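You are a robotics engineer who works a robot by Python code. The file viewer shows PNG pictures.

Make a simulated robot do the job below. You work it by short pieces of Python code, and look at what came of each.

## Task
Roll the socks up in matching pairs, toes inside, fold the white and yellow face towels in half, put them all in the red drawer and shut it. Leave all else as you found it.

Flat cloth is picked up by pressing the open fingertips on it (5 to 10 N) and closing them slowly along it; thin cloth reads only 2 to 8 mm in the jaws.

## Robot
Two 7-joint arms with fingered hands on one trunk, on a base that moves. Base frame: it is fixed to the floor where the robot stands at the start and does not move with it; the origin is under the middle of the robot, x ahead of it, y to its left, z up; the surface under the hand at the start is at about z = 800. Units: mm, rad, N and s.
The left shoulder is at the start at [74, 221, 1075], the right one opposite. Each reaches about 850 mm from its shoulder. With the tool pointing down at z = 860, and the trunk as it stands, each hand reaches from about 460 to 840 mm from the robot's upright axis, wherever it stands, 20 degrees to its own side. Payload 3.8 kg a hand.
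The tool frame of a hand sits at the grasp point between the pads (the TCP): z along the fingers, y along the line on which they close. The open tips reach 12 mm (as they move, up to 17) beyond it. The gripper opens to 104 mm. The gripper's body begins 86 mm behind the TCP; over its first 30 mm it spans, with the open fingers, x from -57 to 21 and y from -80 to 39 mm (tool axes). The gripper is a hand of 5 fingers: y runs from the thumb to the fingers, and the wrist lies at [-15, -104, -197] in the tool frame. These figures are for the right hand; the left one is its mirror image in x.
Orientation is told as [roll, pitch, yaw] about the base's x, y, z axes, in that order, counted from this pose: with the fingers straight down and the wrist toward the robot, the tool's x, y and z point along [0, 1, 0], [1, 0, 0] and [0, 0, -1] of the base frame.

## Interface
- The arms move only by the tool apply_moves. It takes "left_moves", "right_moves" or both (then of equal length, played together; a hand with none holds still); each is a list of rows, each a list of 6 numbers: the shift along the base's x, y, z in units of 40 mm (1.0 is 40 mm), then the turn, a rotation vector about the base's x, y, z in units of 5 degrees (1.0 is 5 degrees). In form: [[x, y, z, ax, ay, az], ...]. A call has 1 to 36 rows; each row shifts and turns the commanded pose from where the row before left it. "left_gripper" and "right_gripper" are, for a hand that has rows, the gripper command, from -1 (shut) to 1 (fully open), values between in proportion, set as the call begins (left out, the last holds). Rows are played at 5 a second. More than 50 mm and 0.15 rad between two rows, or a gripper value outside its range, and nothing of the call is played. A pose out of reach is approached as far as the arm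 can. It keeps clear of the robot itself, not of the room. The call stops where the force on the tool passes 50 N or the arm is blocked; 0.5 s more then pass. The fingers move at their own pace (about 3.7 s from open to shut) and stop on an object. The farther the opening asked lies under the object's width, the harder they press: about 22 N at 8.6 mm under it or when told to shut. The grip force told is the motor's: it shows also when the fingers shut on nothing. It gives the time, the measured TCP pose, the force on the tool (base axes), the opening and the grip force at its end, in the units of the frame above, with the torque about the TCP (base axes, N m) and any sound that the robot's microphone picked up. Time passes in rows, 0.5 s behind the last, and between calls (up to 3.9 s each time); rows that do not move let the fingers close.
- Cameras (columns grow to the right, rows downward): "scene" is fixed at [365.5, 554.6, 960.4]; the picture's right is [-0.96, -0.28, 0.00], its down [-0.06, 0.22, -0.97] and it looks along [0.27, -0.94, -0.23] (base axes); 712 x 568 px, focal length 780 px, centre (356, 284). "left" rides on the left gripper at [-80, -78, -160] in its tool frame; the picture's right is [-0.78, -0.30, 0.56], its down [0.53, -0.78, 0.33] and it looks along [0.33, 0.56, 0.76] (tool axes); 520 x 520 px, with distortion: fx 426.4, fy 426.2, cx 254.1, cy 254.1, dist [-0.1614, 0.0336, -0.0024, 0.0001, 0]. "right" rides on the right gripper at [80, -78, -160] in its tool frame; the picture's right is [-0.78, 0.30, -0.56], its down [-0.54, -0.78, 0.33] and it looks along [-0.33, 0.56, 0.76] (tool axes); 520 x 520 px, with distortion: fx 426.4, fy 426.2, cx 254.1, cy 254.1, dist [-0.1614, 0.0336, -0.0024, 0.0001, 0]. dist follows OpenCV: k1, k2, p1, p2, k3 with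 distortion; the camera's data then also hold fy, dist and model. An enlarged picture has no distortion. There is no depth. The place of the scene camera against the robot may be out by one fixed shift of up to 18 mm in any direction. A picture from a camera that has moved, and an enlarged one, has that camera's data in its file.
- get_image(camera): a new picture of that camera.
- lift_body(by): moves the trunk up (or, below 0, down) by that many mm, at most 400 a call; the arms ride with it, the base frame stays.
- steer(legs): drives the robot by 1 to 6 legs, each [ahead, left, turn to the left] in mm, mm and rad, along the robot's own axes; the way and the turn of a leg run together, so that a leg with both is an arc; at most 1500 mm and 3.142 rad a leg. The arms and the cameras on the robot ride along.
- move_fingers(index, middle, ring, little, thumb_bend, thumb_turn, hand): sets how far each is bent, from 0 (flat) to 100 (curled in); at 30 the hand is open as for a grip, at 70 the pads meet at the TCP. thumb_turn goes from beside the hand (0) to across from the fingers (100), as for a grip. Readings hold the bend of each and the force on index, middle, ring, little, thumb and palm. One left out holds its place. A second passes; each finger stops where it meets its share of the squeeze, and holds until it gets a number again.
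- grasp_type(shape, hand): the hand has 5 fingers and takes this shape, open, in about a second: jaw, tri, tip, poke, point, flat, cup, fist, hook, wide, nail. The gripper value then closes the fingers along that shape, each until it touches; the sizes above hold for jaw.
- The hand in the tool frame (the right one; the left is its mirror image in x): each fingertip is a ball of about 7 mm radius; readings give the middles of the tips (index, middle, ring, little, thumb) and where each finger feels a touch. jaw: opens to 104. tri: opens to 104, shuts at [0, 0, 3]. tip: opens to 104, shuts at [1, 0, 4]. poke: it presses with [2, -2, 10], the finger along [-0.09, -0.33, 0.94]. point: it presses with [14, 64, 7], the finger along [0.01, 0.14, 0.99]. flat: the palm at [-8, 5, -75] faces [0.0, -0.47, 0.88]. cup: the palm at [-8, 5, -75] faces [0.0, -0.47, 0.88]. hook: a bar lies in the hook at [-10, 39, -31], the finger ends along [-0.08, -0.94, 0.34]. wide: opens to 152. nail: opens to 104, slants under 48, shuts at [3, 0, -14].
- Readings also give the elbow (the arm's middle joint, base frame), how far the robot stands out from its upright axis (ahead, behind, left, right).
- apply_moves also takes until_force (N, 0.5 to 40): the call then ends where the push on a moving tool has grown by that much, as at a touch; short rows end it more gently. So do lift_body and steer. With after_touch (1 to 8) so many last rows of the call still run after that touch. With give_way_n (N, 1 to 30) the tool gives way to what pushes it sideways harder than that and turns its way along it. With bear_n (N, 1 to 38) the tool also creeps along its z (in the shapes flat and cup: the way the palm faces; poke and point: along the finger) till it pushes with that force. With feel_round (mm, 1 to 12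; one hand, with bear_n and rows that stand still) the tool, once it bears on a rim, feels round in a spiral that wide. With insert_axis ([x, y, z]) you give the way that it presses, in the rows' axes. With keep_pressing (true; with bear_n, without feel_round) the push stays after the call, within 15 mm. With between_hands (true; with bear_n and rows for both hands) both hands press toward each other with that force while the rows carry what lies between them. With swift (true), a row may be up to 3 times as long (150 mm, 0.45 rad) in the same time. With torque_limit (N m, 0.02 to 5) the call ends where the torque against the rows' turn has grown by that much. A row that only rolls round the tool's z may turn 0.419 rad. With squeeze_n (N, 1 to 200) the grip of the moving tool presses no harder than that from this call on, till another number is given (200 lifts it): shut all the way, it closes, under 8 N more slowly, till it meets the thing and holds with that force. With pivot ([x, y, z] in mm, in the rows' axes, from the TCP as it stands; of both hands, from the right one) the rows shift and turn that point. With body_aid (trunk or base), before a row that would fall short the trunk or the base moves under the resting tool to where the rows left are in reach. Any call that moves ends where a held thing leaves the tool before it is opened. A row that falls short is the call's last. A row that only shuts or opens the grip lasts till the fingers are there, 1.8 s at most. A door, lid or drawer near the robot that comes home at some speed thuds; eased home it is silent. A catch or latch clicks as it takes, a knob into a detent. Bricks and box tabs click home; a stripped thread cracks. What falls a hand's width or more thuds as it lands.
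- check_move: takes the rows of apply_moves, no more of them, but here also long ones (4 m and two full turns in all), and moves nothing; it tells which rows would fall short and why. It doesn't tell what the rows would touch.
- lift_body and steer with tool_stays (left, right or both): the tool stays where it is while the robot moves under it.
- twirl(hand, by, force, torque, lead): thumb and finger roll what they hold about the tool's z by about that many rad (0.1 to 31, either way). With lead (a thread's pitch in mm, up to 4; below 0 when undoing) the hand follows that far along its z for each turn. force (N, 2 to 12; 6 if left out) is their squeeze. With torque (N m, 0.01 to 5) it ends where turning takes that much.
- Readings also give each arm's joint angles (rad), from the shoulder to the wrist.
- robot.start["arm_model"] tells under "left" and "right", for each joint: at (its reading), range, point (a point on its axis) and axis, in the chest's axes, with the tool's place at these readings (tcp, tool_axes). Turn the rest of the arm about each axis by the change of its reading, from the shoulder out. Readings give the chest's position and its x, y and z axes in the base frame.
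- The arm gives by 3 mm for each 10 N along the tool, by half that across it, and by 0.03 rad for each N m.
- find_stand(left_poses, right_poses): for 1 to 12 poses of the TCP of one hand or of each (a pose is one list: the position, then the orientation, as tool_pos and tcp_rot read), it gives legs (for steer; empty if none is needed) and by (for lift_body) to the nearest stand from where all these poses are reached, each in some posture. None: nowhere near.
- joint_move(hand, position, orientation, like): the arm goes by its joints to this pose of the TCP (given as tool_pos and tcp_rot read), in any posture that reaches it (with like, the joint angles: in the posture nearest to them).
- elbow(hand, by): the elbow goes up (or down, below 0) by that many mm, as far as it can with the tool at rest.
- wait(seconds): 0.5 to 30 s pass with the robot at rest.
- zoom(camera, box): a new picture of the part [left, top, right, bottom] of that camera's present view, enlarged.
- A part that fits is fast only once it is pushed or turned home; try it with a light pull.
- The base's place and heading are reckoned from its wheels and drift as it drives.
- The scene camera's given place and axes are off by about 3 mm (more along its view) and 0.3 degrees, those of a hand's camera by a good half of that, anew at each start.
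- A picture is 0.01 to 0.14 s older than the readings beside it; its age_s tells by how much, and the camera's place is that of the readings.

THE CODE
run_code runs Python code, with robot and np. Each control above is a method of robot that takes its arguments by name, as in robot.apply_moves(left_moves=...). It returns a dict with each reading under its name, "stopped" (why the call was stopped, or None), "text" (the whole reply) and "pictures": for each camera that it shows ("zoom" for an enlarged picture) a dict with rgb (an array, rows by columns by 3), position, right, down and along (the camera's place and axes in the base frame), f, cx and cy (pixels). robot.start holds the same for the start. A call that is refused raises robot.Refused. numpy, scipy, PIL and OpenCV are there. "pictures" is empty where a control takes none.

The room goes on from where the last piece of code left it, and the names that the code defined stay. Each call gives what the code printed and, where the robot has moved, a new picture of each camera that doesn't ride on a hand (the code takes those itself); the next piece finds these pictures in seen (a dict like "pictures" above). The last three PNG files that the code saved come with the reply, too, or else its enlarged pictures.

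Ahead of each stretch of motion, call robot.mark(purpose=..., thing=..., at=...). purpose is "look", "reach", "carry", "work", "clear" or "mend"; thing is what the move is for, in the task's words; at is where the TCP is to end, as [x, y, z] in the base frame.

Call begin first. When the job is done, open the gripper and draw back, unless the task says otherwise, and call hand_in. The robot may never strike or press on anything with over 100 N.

Request:
begin()

```text
The code runs in /workdir/runs/start0.
time: 0.0
left_tool_pos: [575.0, 162.3, 841.1]
left_tcp_rot: [0.005, 0.002, 0.0]
left_wrist_force: [0.0, 0.0, 0.0]
left_moment: [0.0, 0.0, 0.0]
left_gripper_width: 103.7
left_finger_force: 0.1
left_shape: jaw
left_bend: [30.0, 30.0, 30.0, 30.0, 30.0, 97.0]
left_finger forces: [0.0, 0.0, 0.0, 0.0, 0.0, 0.1]
left_fingertips: [[-6.8, 57.6, 2.6], [11.0, 59.3, 3.2], [27.5, 59.7, -0.7], [42.4, 56.8, -18.9], [0.1, -59.6, 1.5]]
left_joint angles: [1.084, 0.766, -0.834, 1.941, 0.656, -1.491, 0.846]
left_elbow: [258.0, 407.8, 942.0]
right_tool_pos: [500.5, -297.9, 835.7]
right_tcp_rot: [-0.005, -0.005, -0.007]
right_wrist_force: [0.0, 0.0, 0.0]
right_moment: [0.0, 0.0, 0.0]
right_gripper_width: 103.7
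right_finger_force: 0.0
right_shape: jaw
right_bend: [30.0, 30.0, 30.0, 30.0, 30.0, 97.0]
right_finger forces: [0.1, 0.0, 0.0, 0.0, 0.0, 0.0]
right_fingertips: [[6.3, 57.8, 3.4], [-11.5, 59.4, 4.4], [-29.2, 58.6, 0.2], [-43.2, 57.0, -19.2], [-0.2, -59.1, 1.8]]
right_joint angles: [0.524, 1.299, -0.342, 2.201, -2.241, 1.206, -2.381]
right_elbow: [127.1, -500.1, 999.0]
trunk travel left (down, up): [-161.0, 295.0]
robot x, y, heading: [-2.0, 0.7, -0.001]
stands out: [650.0, 320.0, 480.0, 580.0]
chest position: [35.7, 0.2, 1084.1]
chest axes: [[0.9741, 0.0, -0.2262], [0.0, 1.0, 0.0], [0.2262, 0.0, 0.9741]]
at 0 s; pictures: scene
```

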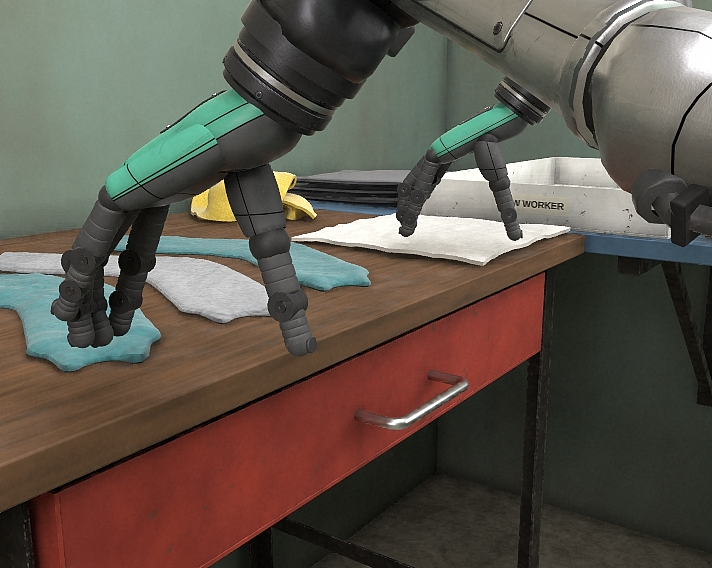

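```python
from PIL import Image
import numpy as np, cv2
print(robot.start.keys())
def save(p,name,scale=1):
    im=Image.fromarray(np.asarray(p['rgb']).astype('uint8'))
    if scale!=1: im=im.resize((int(im.width*scale),int(im.height*scale)),Image.LANCZOS)
    im.save(name)
pics={}
for c in ['left','right','scene']:
    r=robot.get_image(camera=c)
    p=r['pictures'][c]; pics[c]=p
    print(c,{k:v for k,v in p.items() if k!='rgb'})
    save(p,c+'.png',2 if c!='scene' else 1.5)
print(robot.start['arm_model'])
```

```text
dict_keys(['stopped', 'text', 'time', 'left_tool_pos', 'left_tcp_rot', 'left_wrist_force', 'left_moment', 'left_gripper_width', 'left_finger_force', 'left_shape', 'left_bend', 'left_finger forces', 'left_fingertips', 'left_joint angles', 'left_elbow', 'right_tool_pos', 'right_tcp_rot', 'right_wrist_force', 'right_moment', 'right_gripper_width', 'right_finger_force', 'right_shape', 'right_bend', 'right_finger forces', 'right_fingertips', 'right_joint angles', 'right_elbow', 'trunk travel left (down, up)', 'robot x, y, heading', 'stands out', 'chest position', 'chest axes', 'pictures', 'arm_model'])
left {'position': array([ 498.9,   80.6, 1000.3]), 'right': array([-0.2969, -0.7727, -0.5611]), 'down': array([-0.7776,  0.5367, -0.3277]), 'along': array([ 0.5544,  0.3389, -0.7601]), 'f': 426.4, 'cx': 254.1, 'cy': 254.1, 'fy': 426.2, 'dist': array([-1.614e-01,  3.360e-02, -2.400e-03,  1.000e-04,  0.000e+00]), 'model': 'radial', 'age_s': 0.014}
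right {'position': array([ 422.2, -217.2,  994.1]), 'right': array([ 0.2887, -0.7755,  0.5614]), 'down': array([-0.7789, -0.5313, -0.3333]), 'along': array([ 0.5568, -0.3411, -0.7574]), 'f': 426.4, 'cx': 254.1, 'cy': 254.1, 'fy': 426.2, 'dist': array([-1.614e-01,  3.360e-02, -2.400e-03,  1.000e-04,  0.000e+00]), 'model': 'radial', 'age_s': 0.039}
scene {'position': array([365.5, 554.6, 960.4]), 'right': array([-0.9613, -0.2755,  0.    ]), 'down': array([-0.0626,  0.2184, -0.9738]), 'along': array([ 0.2683, -0.9362, -0.2272]), 'f': 780.3, 'cx': 356.0, 'cy': 284.0, 'age_s': 0.035}
{'left': {'at': [1.08298, 0.76655, -0.83374, 1.94028, 0.65607, -1.49121, 0.84596], 'range': [[-1.15192, 2.96706], [-0.40143, 2.56563], [-2.56563, 2.56563], [0.03491, 2.51327], [-2.86234, 2.86234], [-2.00713, 2.00713], [-3.00197, 3.00197]], 'point': [[39.7, 152.1, 0.2], [39.7, 221.1, 0.2], [95.4, 281.9, -29.4], [248.2, 407.9, -87.9], [325.1, 342.8, -46.1], [433.7, 176.0, 54.6], [475.8, 176.3, 19.2]], 'axis': [[0.0, -1.0, 0.0], [0.4684, 0.0, 0.8835], [-0.6364, -0.6936, 0.3374], [0.065, -0.4842, -0.8726], [-0.4869, 0.7479, -0.4512], [-0.4798, -0.6607, -0.5773], [-0.7663, -0.0049, 0.6424]], 'slides': [False, False, False, False, False, False, False], 'tcp': [579.9, 162.2, -114.1], 'tool_axes': [[-0.0018, 1.0, 0.0055], [0.9743, 0.0005, 0.2254], [0.2254, 0.0058, -0.9743]]}, 'right': {'at': [0.52308, 1.29887, -0.34261, 2.20051, -2.24188, 1.20567, -2.38045], 'range': [[-1.15192, 2.96706], [-0.40143, 2.56563], [-2.56563, 2.56563], [0.03491, 2.51327], [-2.86234, 2.86234], [-2.00713, 2.00713], [-3.00197, 3.00197]], 'point': [[39.6, -152.0, 0.2], [39.6, -221.1, 0.2], [51.4, -305.5, -20.2], [107.8, -499.7, -62.1], [202.6, -454.0, -33.8], [361.2, -311.2, 31.1], [403.6, -311.6, -4.0]], 'axis': [[0.0, -1.0, 0.0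], [-0.8661, 0.0, -0.4998], [0.1342, -0.9633, -0.2326], [-0.1626, -0.2529, 0.9537], [0.711, 0.6401, 0.291], [-0.4347, 0.7254, -0.5337], [0.7702, -0.0078, -0.6378]], 'slides': [False, False, False, False, False, False, False], 'tcp': [508.5, -297.8, -136.7], 'tool_axes': [[0.0072, 1.0, -0.0034], [0.9729, -0.0063, 0.2313], [0.2312, -0.005, -0.9729]]}}
at 0 s; pictures: left.png, right.png, scene.png
```

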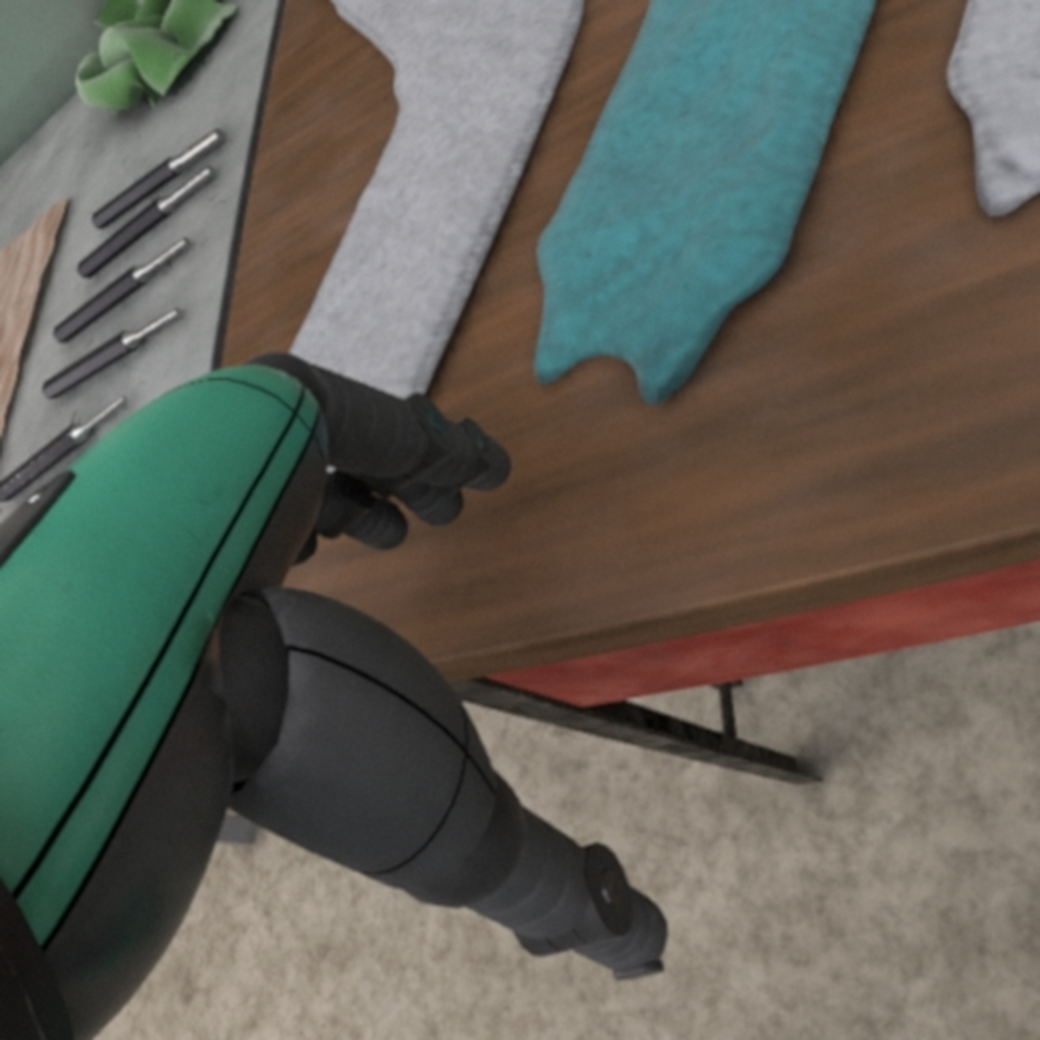

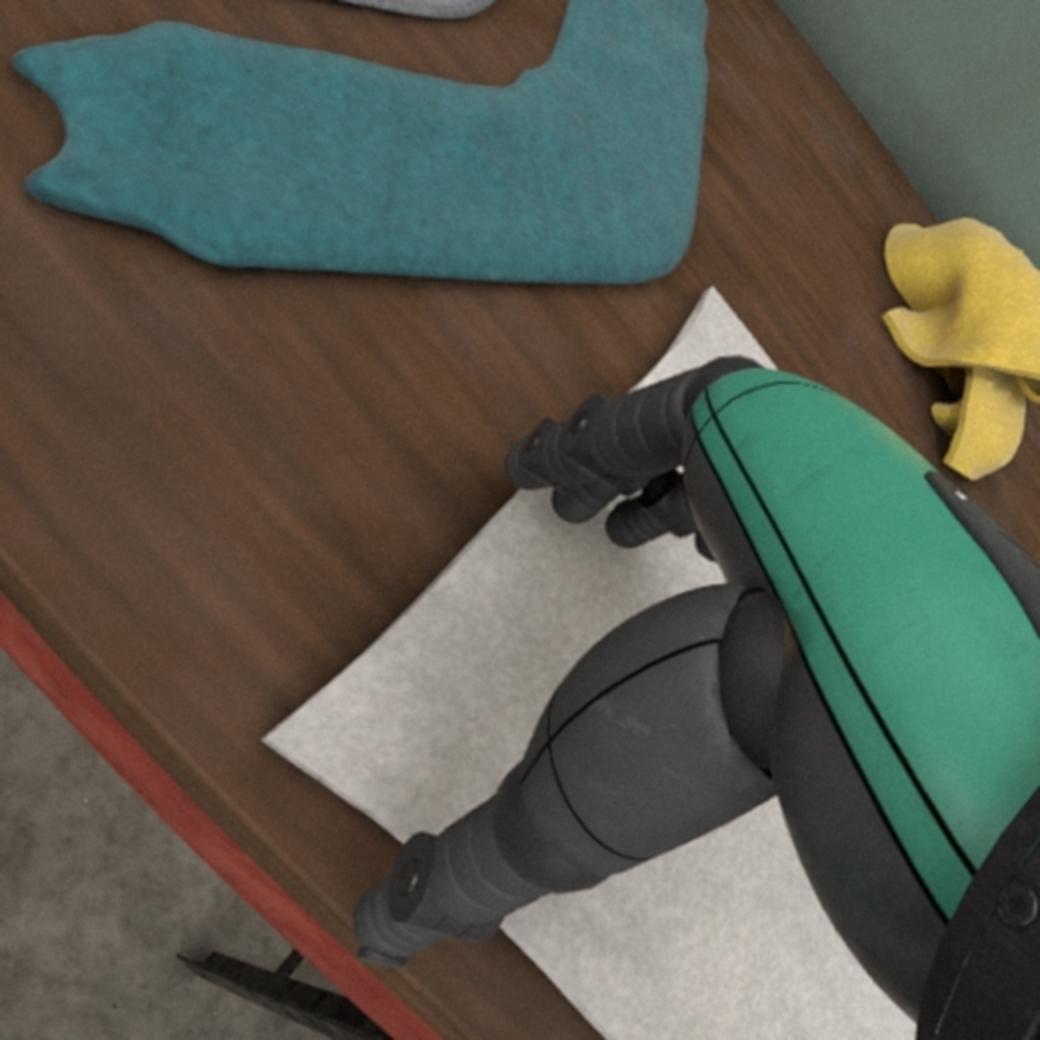

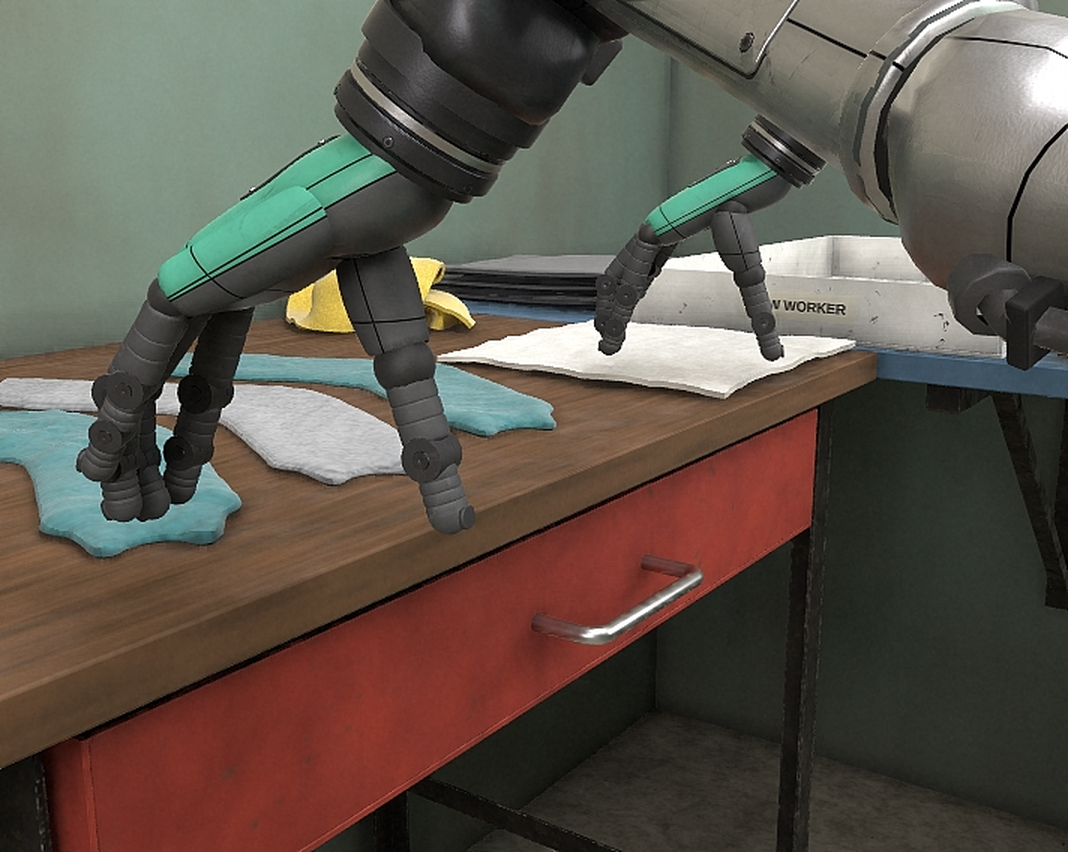

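```python
from scipy.spatial.transform import Rotation as Rot
from PIL import ImageDraw
def proj(p,P):
    P=np.asarray(P,float); d=P-np.asarray(p['position'])
    X=d@np.asarray(p['right']);Y=d@np.asarray(p['down']);Z=d@np.asarray(p['along'])
    Zs=np.where(Z>1,Z,np.nan)
    x=X/Zs;y=Y/Zs
    if 'dist' in p and p['dist'] is not None:
        k1,k2,p1,p2,k3=p['dist']; r2=x*x+y*y
        r2=np.where(r2<1.5,r2,np.nan)
        f=1+k1*r2+k2*r2*r2+k3*r2**3
        x,y=x*f+2*p1*x*y+p2*(r2+2*x*x), y*f+p1*(r2+2*y*y)+2*p2*x*y
    return np.stack([p['f']*x+p['cx'],p.get('fy',p['f'])*y+p['cy']],-1)
def ray(p,u,v):
    x=(u-p['cx'])/p['f'];y=(v-p['cy'])/p.get('fy',p['f'])
    if 'dist' in p and p['dist'] is not None:
        K=np.eye(3)
        x,y=cv2.undistortPointsIter(np.array([[[x,y]]],float),K,np.asarray(p['dist'],float),None,None,(cv2.TERM_CRITERIA_COUNT,50,0))[0,0]
    d=x*np.asarray(p['right'])+y*np.asarray(p['down'])+np.asarray(p['along'])
    return d/np.linalg.norm(d)
def hit(p,u,v,z=800):
    d=ray(p,u,v);o=np.asarray(p['position']);return o+d*(z-o[2])/d[2]
def tri(*obs):
    A=np.zeros((3,3));b=np.zeros(3)
    for p,u,v in obs:
        d=ray(p,u,v);M=np.eye(3)-np.outer(d,d);A+=M;b+=M@np.asarray(p['position'])
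    X=np.linalg.solve(A,b)
    return X,[float(np.linalg.norm(np.cross(X-p['position'],ray(p,u,v)))) for p,u,v in obs]
def top(p,xr=(350,1100),yr=(-650,500),z=800,s=1.0,grid=50,name=None):
    # up = +x, left=+y
    H=int((xr[1]-xr[0])*s);W=int((yr[1]-yr[0])*s)
    xs=xr[1]-(np.arange(H)+.5)/s; ys=yr[1]-(np.arange(W)+.5)/s
    P=np.stack([np.repeat(xs[:,None],W,1),np.repeat(ys[None],H,0),np.full((H,W),z)],-1)
    uv=np.nan_to_num(proj(p,P),nan=-10).astype('float32')
    im=cv2.remap(np.asarray(p['rgb']).astype('uint8'),uv[...,0],uv[...,1],cv2.INTER_CUBIC)
    im=Image.fromarray(im)
    if grid:
        ov=Image.new('RGBA',im.size,(0,0,0,0));d=ImageDraw.Draw(ov)
        for x in range(int(np.ceil(xr[0]/grid)*grid),int(xr[1]),grid):
            r=(xr[1]-x)*s;d.line([(0,r),(W,r)],fill=(255,255,0,70));d.text((2,r-11),str(x),fill=(255,255,0,255))
        for y in range(int(np.ceil(yr[0]/grid)*grid),int(yr[1]),grid):
            c=(yr[1]-y)*s;d.line([(c,0),(c,H)],fill=(255,255,0,70));d.text((c+2,2),str(y),fill=(255,255,0,255))
        im=Image.alpha_composite(im.convert('RGBA'),ov).convert('RGB')
    if name: im.save(name)
    return im
for c in pics: top(pics[c],name='top_'+c+'.png')
pics0=dict(pics)
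```

```text
at 0 s; pictures: top_left.png, top_right.png, top_scene.png
```

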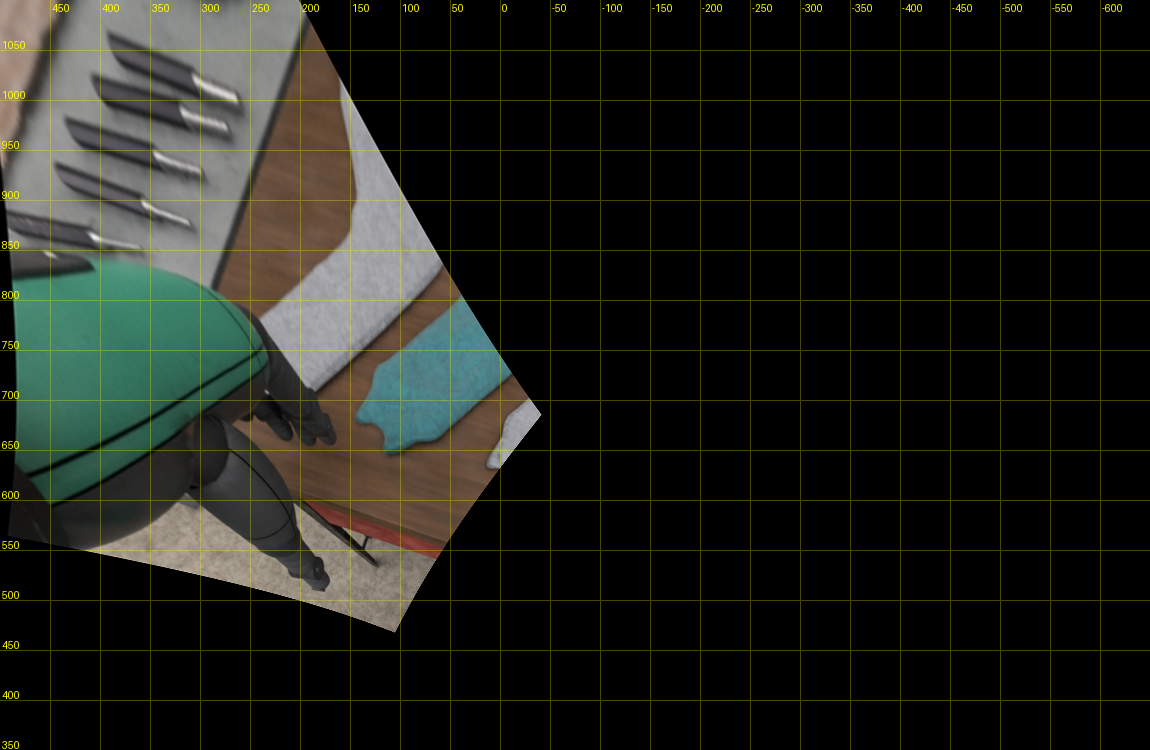

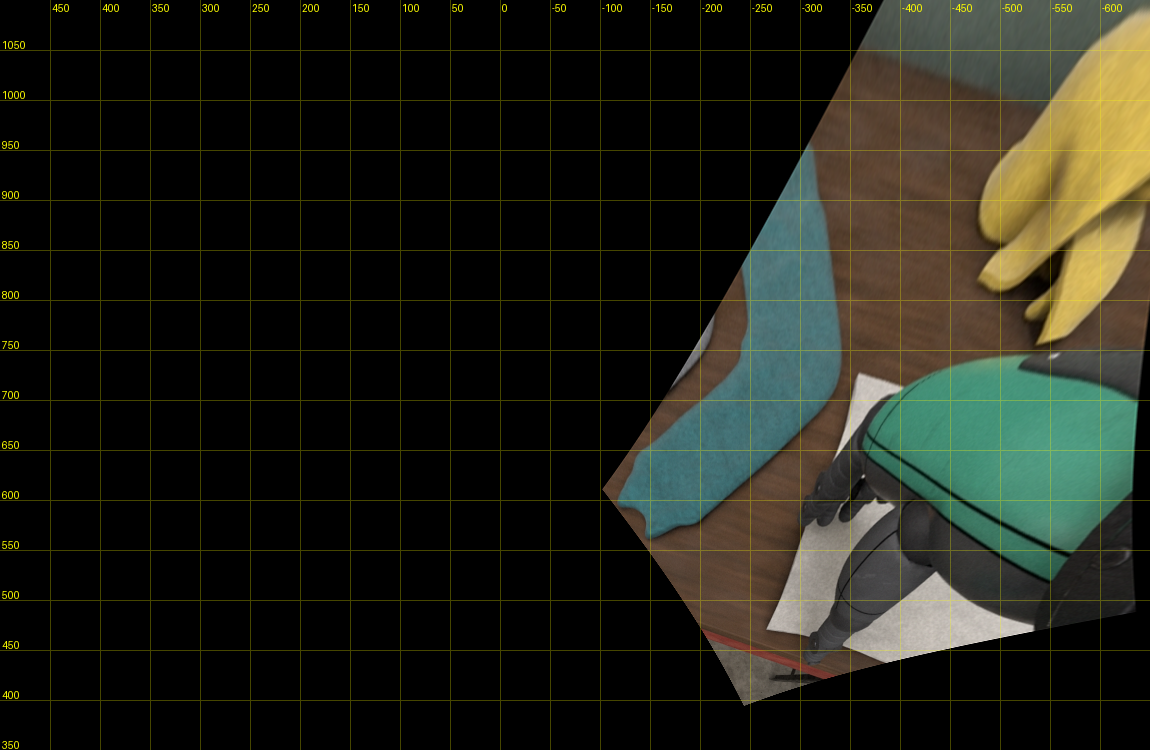

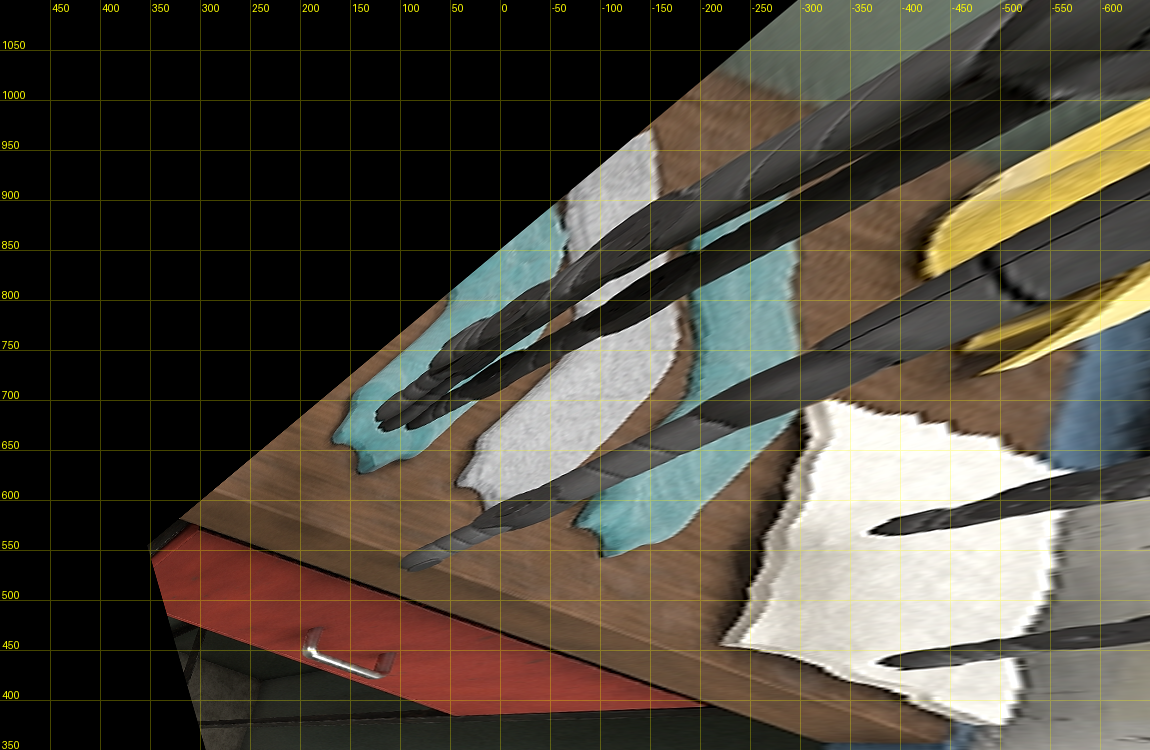

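```python
R0=np.array([[0,1,0],[1,0,0],[0,0,-1.]]).T
def Rof(rpy): return Rot.from_euler('xyz',rpy).as_matrix()@R0
def rpy_of(R): return Rot.from_matrix(R@R0.T).as_euler('xyz')
st=robot.start
def tips(st,h): return np.array(st[h+'_tool_pos'])+np.array(st[h+'_fingertips'])@Rof(st[h+'_tcp_rot']).T
for h in ['left','right']:
    print(tips(st,h).round(1)); print(proj(pics['scene'],tips(st,h)).round(1)); print(proj(pics[h],tips(st,h)).round(1)*2)
zs=[]
for i,b in enumerate([[0,230,360,400],[150,140,450,300],[350,130,650,300]]):
    r=robot.zoom(camera='scene',box=b); p=r['pictures']['zoom']; zs.append(p); save(p,f'z{i}.png'); print({k:v for k,v in p.items() if k!='rgb'},p['rgb'].shape)
```

```text
[[632.6 155.5 838.4]
 [634.3 173.3 837.8]
 [634.7 189.8 841.8]
 [631.8 204.6 860.1]
 [515.4 162.4 839.7]]
[[113.8 308.7]
 [ 94.1 316.9]
 [ 75.7 317.6]
 [ 60.8 292.4]
 [291.3 324.3]]
[[482.6 467.2]
 [431.6 499.8]
 [377.6 526.2]
 [293.4 542.6]
 [620.6 935.2]]
[[ 558.4 -292.   832.6]
 [ 559.8 -309.8  831.7]
 [ 558.9 -327.5  835.9]
 [ 557.1 -341.4  855.4]
 [ 441.4 -297.7  833.6]]
[[398.7 219.2]
 [401.  217.8]
 [405.2 212. ]
 [409.5 194. ]
 [505.1 221.9]]
[[533.6 460.8]
 [583.2 494. ]
 [640.  525.8]
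 [725.8 535.2]
 [395.4 922. ]]
{'position': array([365.5, 554.6, 960.4]), 'right': array([-0.9613, -0.2755,  0.    ]), 'down': array([-0.0626,  0.2184, -0.9738]), 'along': array([ 0.2683, -0.9362, -0.2272]), 'f': 1543.2, 'cx': 704.1, 'cy': 222.7, 'age_s': 0.035} (568, 712, 3)
{'position': array([365.5, 554.6, 960.4]), 'right': array([-0.9613, -0.2755,  0.    ]), 'down': array([-0.0626,  0.2184, -0.9738]), 'along': array([ 0.2683, -0.9362, -0.2272]), 'f': 1851.9, 'cx': 488.9, 'cy': 435.9, 'age_s': 0.035} (568, 712, 3)
{'position': array([365.5, 554.6, 960.4]), 'right': array([-0.9613, -0.2755,  0.    ]), 'down': array([-0.0626,  0.2184, -0.9738]), 'along': array([ 0.2683, -0.9362, -0.2272]), 'f': 1851.9, 'cx': 14.2, 'cy': 447.8, 'age_s': 0.035} (568, 712, 3)
at 0 s; pictures: z0.png, z1.png, z2.png
```

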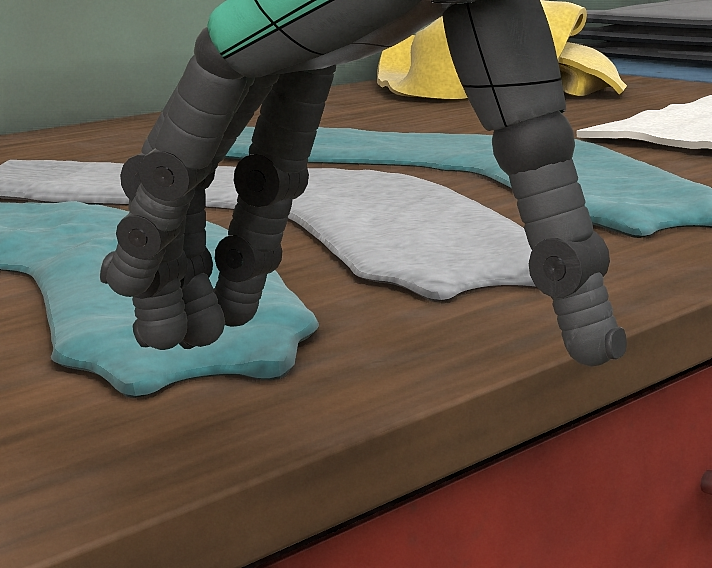

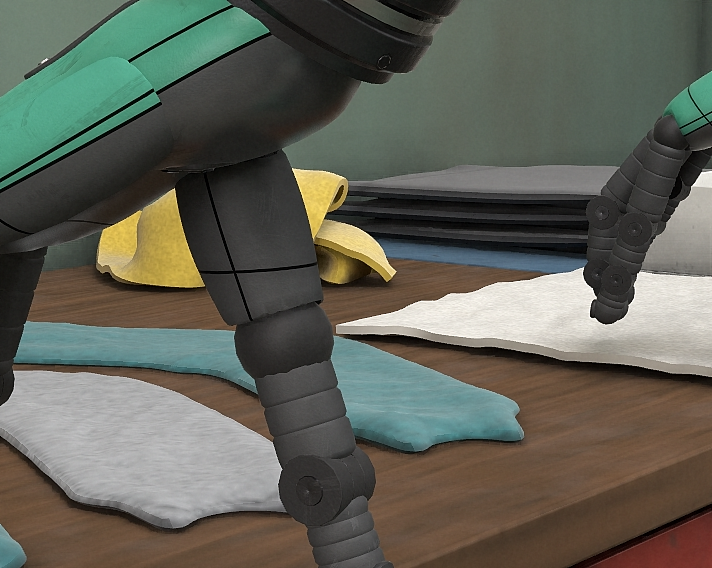

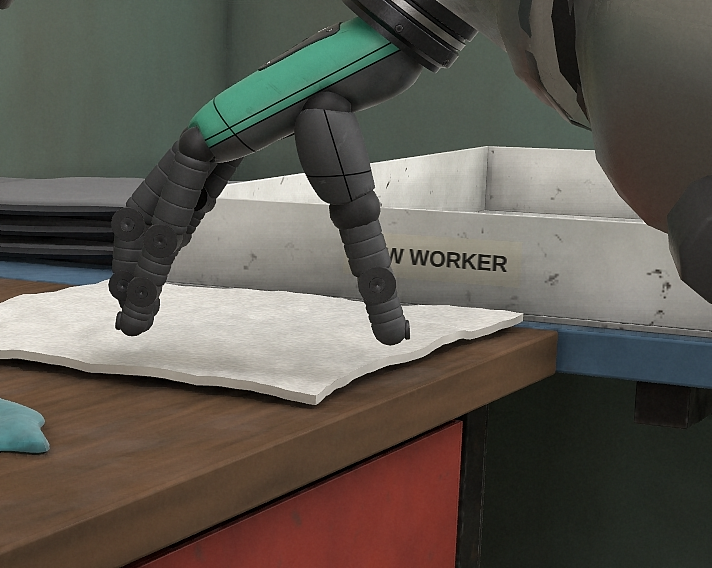

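```python
from scipy.optimize import least_squares
TL=tips(st,'left');TR=tips(st,'right')
obs=[(zs[0],TL[4],(590,341)),(zs[0],TL[0],(238,306)),(zs[0],TL[1],(201,325)),(zs[0],TL[2],(158,326)),(zs[2],TR[4],(389,328)),(zs[2],TR[0],(137,319))]
f=lambda s:np.concatenate([proj(p,P-s)-np.array(uv) for p,P,uv in obs])
s=least_squares(f,np.zeros(3));print(s.x,s.fun.round(1))
SH=s.x
def fix(p):
    q=dict(p);q['position']=np.array(p['position'])+SH;return q
print(tri((fix(zs[2]),317,398),(pics['right'],131,370)))
print(tri((fix(zs[1]),338,326),(pics['right'],356,143.5)))
print(tri((fix(zs[1]),520,430),(pics['right'],14,92)))
print(tri((fix(zs[1]),415,443),(pics['right'],8,31)))
print(tri((fix(zs[0]),130,386),(pics['left'],270,189)))
print(tri((fix(zs[0]),278,368),(pics['left'],327,199)))
print(tri((fix(zs[0]),444,293),(pics['left'],497,105)))
```

```text
[ 9.31044344 -9.15902789  8.205497  ] [ 6.7  1.6 -1.   1.7 -3.3  0.5  3.   2.3 -2.9 -5.8 -6.5 -3.9]
(array([ 468.5205837 , -265.82598123,  803.61892725]), [1.0232174776980303, 1.023217477697951])
(array([ 715.87207305, -354.94614905,  804.94989422]), [1.1529534710271454, 1.1529534710272809])
(array([ 560.74733829, -148.12983823,  803.55290083]), [0.04852180131341262, 0.04852180131350151])
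(array([ 594.80208323, -120.31740824,  801.658256  ]), [0.9350156988267756, 0.9350156988267878])
(array([680.34506991, 143.00295694, 803.31995864]), [2.2327844714200036, 2.2327844714201235])
(array([645.50639008, 113.67434637, 804.18800787]), [0.827136885187791, 0.8271368851880665])
(array([632.66331762,  13.17707192, 804.00720428]), [0.7824699951020578, 0.7824699951020202])
at 0 s; pictures: none, as the robot has not moved
```

```python
S=fix(pics['scene'])
top(S,z=805,name='top_scene.png')
for uv in [(0,476),(200,392),(440,289),(584,236)]: print('edge',hit(S,*uv,z=800).round(1))
for uv in [(425,660),(1040,530)]: print('edgeL',hit(pics['left'],uv[0]/2,uv[1]/2,800).round(1))
for uv in [(0,555),(330,895)]: print('edgeR',hit(pics['right'],uv[0]/2,uv[1]/2,800).round(1))
r=robot.zoom(camera='scene',box=[330,250,600,460]); zh=fix(r['pictures']['zoom']); save(zh,'zh.png',1.5)
r=robot.zoom(camera='scene',box=[0,380,240,568]); zd=fix(r['pictures']['zoom']); save(zd,'zd.png',1.5)
```

```text
edge [624.6 272.1 800. ]
edge [585.3 149.1 800. ]
edge [ 493.6 -151.2  800. ]
edge [ 366.  -492.8  800. ]
edgeL [615.3 214.7 800. ]
edgeL [557.4  52.4 800. ]
edgeR [ 478.3 -196.8  800. ]
edgeR [ 445.3 -296.5  800. ]
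at 0 s; pictures: top_scene.png, zh.png, zd.png
```

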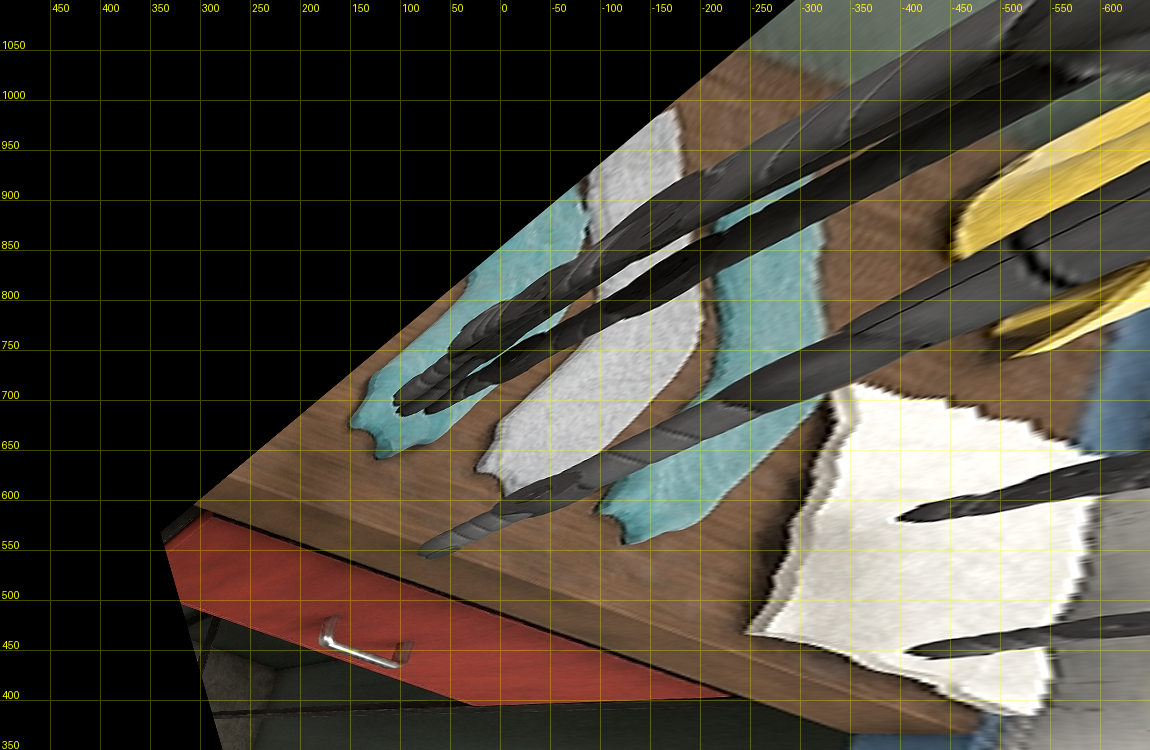

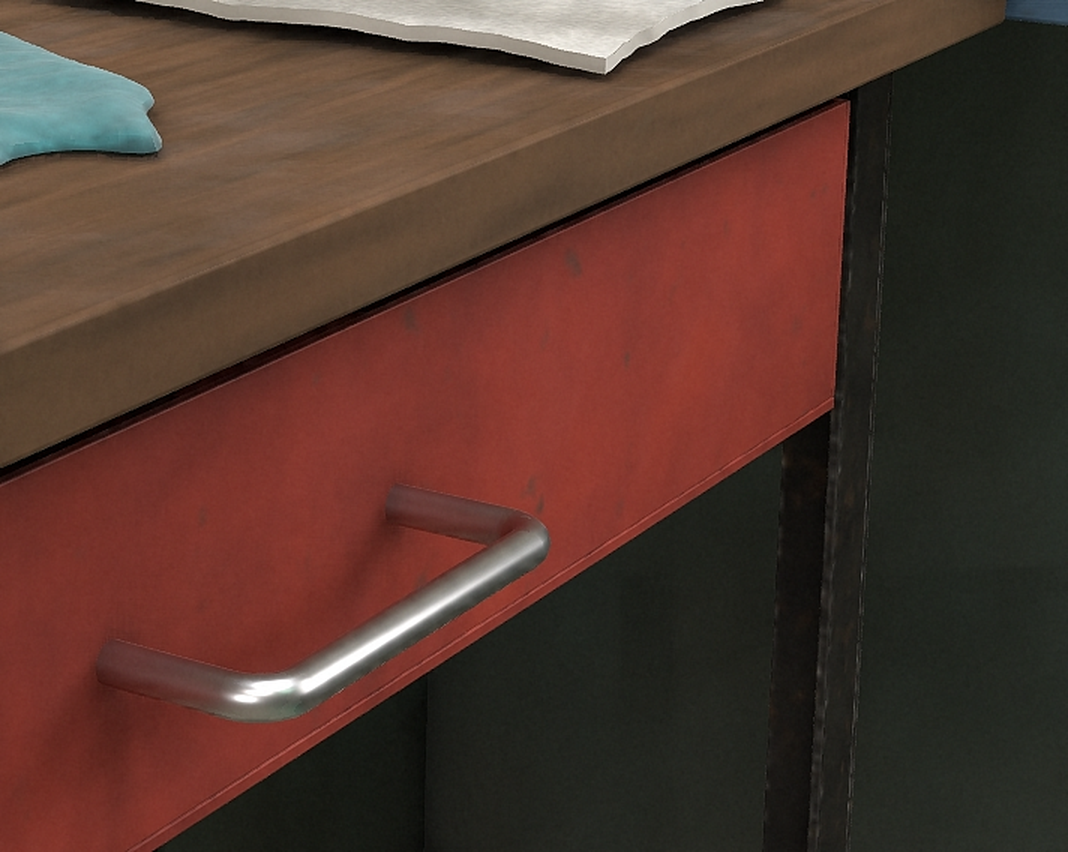

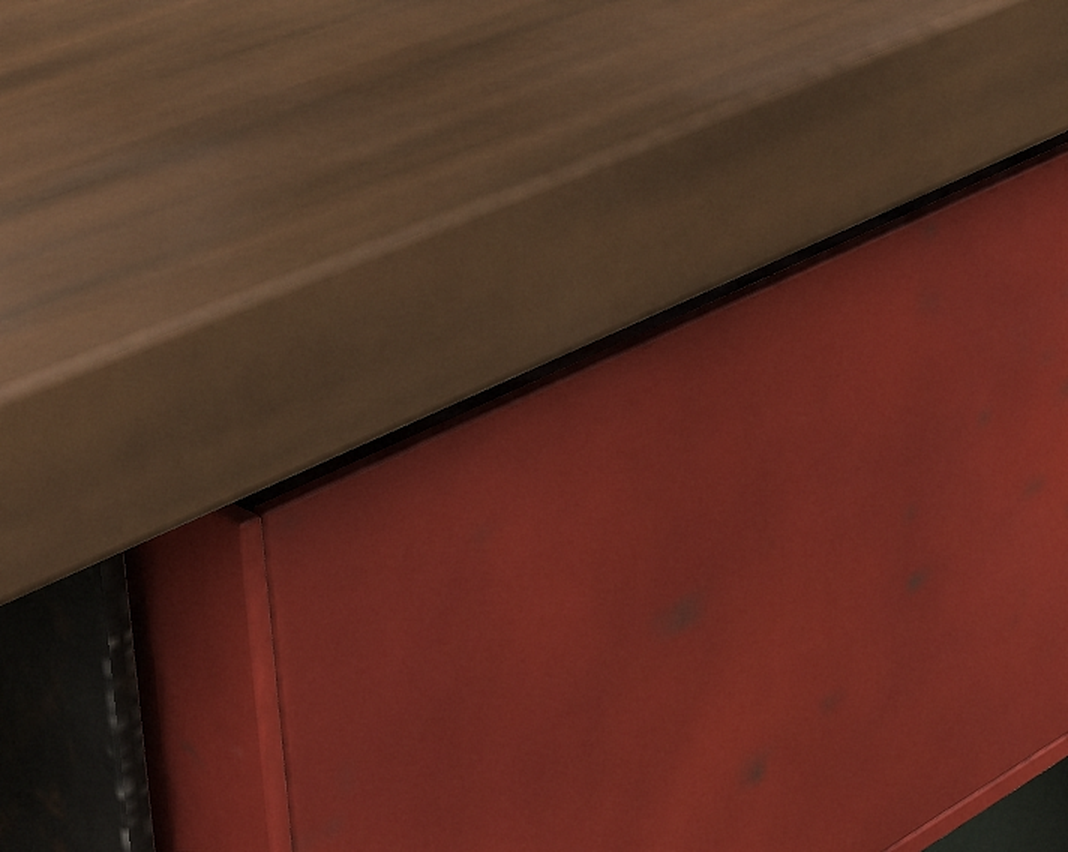

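```python
import time
ST={'r':robot.start}
def upd(r):
    if 'left_tool_pos' in r and 'right_tool_pos' in r: ST['r']=r
    else:
        d=dict(ST['r']); d.update(r); ST['r']=d
    return r
def pos(h): return np.array(ST['r'][h+'_tool_pos'],float)
def rot(h): return Rof(ST['r'][h+'_tcp_rot'])
def show(r=None,hs=('left','right')):
    r=r or ST['r']
    print('t',r.get('time'),'stopped',r.get('stopped'))
    for h in hs:
        if h+'_tool_pos' in r:
            print(' ',h,r[h+'_tool_pos'],np.degrees(r[h+'_tcp_rot']).round(1),'F',r[h+'_wrist_force'],'w',r[h+'_gripper_width'],'gf',r[h+'_finger_force'],'ff',r.get(h+'_finger forces'),'q',r.get(h+'_joint angles'))
def grab(c):
    p=robot.get_image(camera=c)['pictures'][c]
    return fix(p) if c=='scene' else p
robot.mark(purpose='look',thing='socks and towels',at=[575,162,1080])
rows=[[0,0,1,0,0,0]]*6
print(robot.check_move(left_moves=rows,right_moves=rows)['text'])
r=upd(robot.apply_moves(left_moves=rows,right_moves=rows)); print(r['text'])
pl=grab('left');pr=grab('right')
save(pl,'l.png',2);save(pr,'r.png',2)
a=top(pl,xr=(350,1250),yr=(-700,550),z=805);b=top(pr,xr=(350,1250),yr=(-700,550),z=805)
w=a.width;m=Image.new('RGB',a.size);m.paste(a,(0,0));m.paste(b.crop((650,0,w,a.height)),(650,0));m.save('m.png')
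```

```text
every row is in reach
left fingertips at the last pose, as now bent (base frame): [[633.0, 156.0, 1079.0], [634.0, 173.0, 1078.0], [635.0, 190.0, 1082.0], [632.0, 205.0, 1101.0], [516.0, 162.0, 1080.0]]
right fingertips at the last pose, as now bent (base frame): [[558.0, -292.0, 1073.0], [559.0, -309.0, 1072.0], [559.0, -326.0, 1076.0], [557.0, -341.0, 1095.0], [441.0, -298.0, 1074.0]]
time: 1.8
left_tool_pos: [574.2, 161.9, 1081.6]
left_tcp_rot: [0.004, 0.002, 0.003]
left_wrist_force: [-0.4, -0.2, -0.2]
left_moment: [0.02, -0.07, 0.01]
left_gripper_width: 103.7
left_finger_force: 0.1
left_shape: jaw
left_bend: [30.0, 30.0, 30.0, 30.0, 30.0, 97.0]
left_finger forces: [0.0, 0.1, 0.0, 0.0, 0.0, 0.0]
left_fingertips: [[-6.8, 57.6, 2.6], [11.0, 59.3, 3.2], [27.5, 59.7, -0.7], [42.4, 56.8, -18.9], [0.1, -59.6, 1.5]]
left_joint angles: [1.719, 0.672, -0.862, 1.731, 1.045, -1.836, 0.789]
left_elbow: [317.2, 385.1, 1077.0]
right_tool_pos: [499.9, -298.0, 1075.3]
right_tcp_rot: [-0.007, -0.004, -0.006]
right_wrist_force: [0.0, 0.1, 0.1]
right_moment: [-0.02, 0.02, -0.01]
right_gripper_width: 103.7
right_finger_force: 0.0
right_shape: jaw
right_bend: [30.0, 30.0, 30.0, 30.0, 30.0, 97.0]
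right_finger forces: [0.0, 0.0, 0.0, 0.1, 0.1, 0.0]
right_fingertips: [[6.3, 57.8, 3.4], [-11.5, 59.4, 4.4], [-29.2, 58.6, 0.2], [-43.2, 57.0, -19.2], [-0.2, -59.1, 1.8]]
right_joint angles: [1.435, 1.108, -0.51, 1.998, -1.899, 1.82, -2.517]
right_elbow: [217.1, -476.1, 1050.0]
left joints allow a turn about the tool's z of: [1.92, -1.92]
right joints allow a turn about the tool's z of: [2.094, -0.349]
trunk travel left (down, up): [-161.0, 295.0]
robot x, y, heading: [-2.1, 0.7, -0.001]
stands out: [650.0, 320.0, 460.0, 560.0]
chest position: [35.0, -0.2, 1085.2]
chest axes: [[0.9745, 0.0, -0.2246], [0.0, 1.0, 0.0001], [0.2246, -0.0001, 0.9745]]
at 2 s; pictures: scene, l.png, r.png, m.png
```

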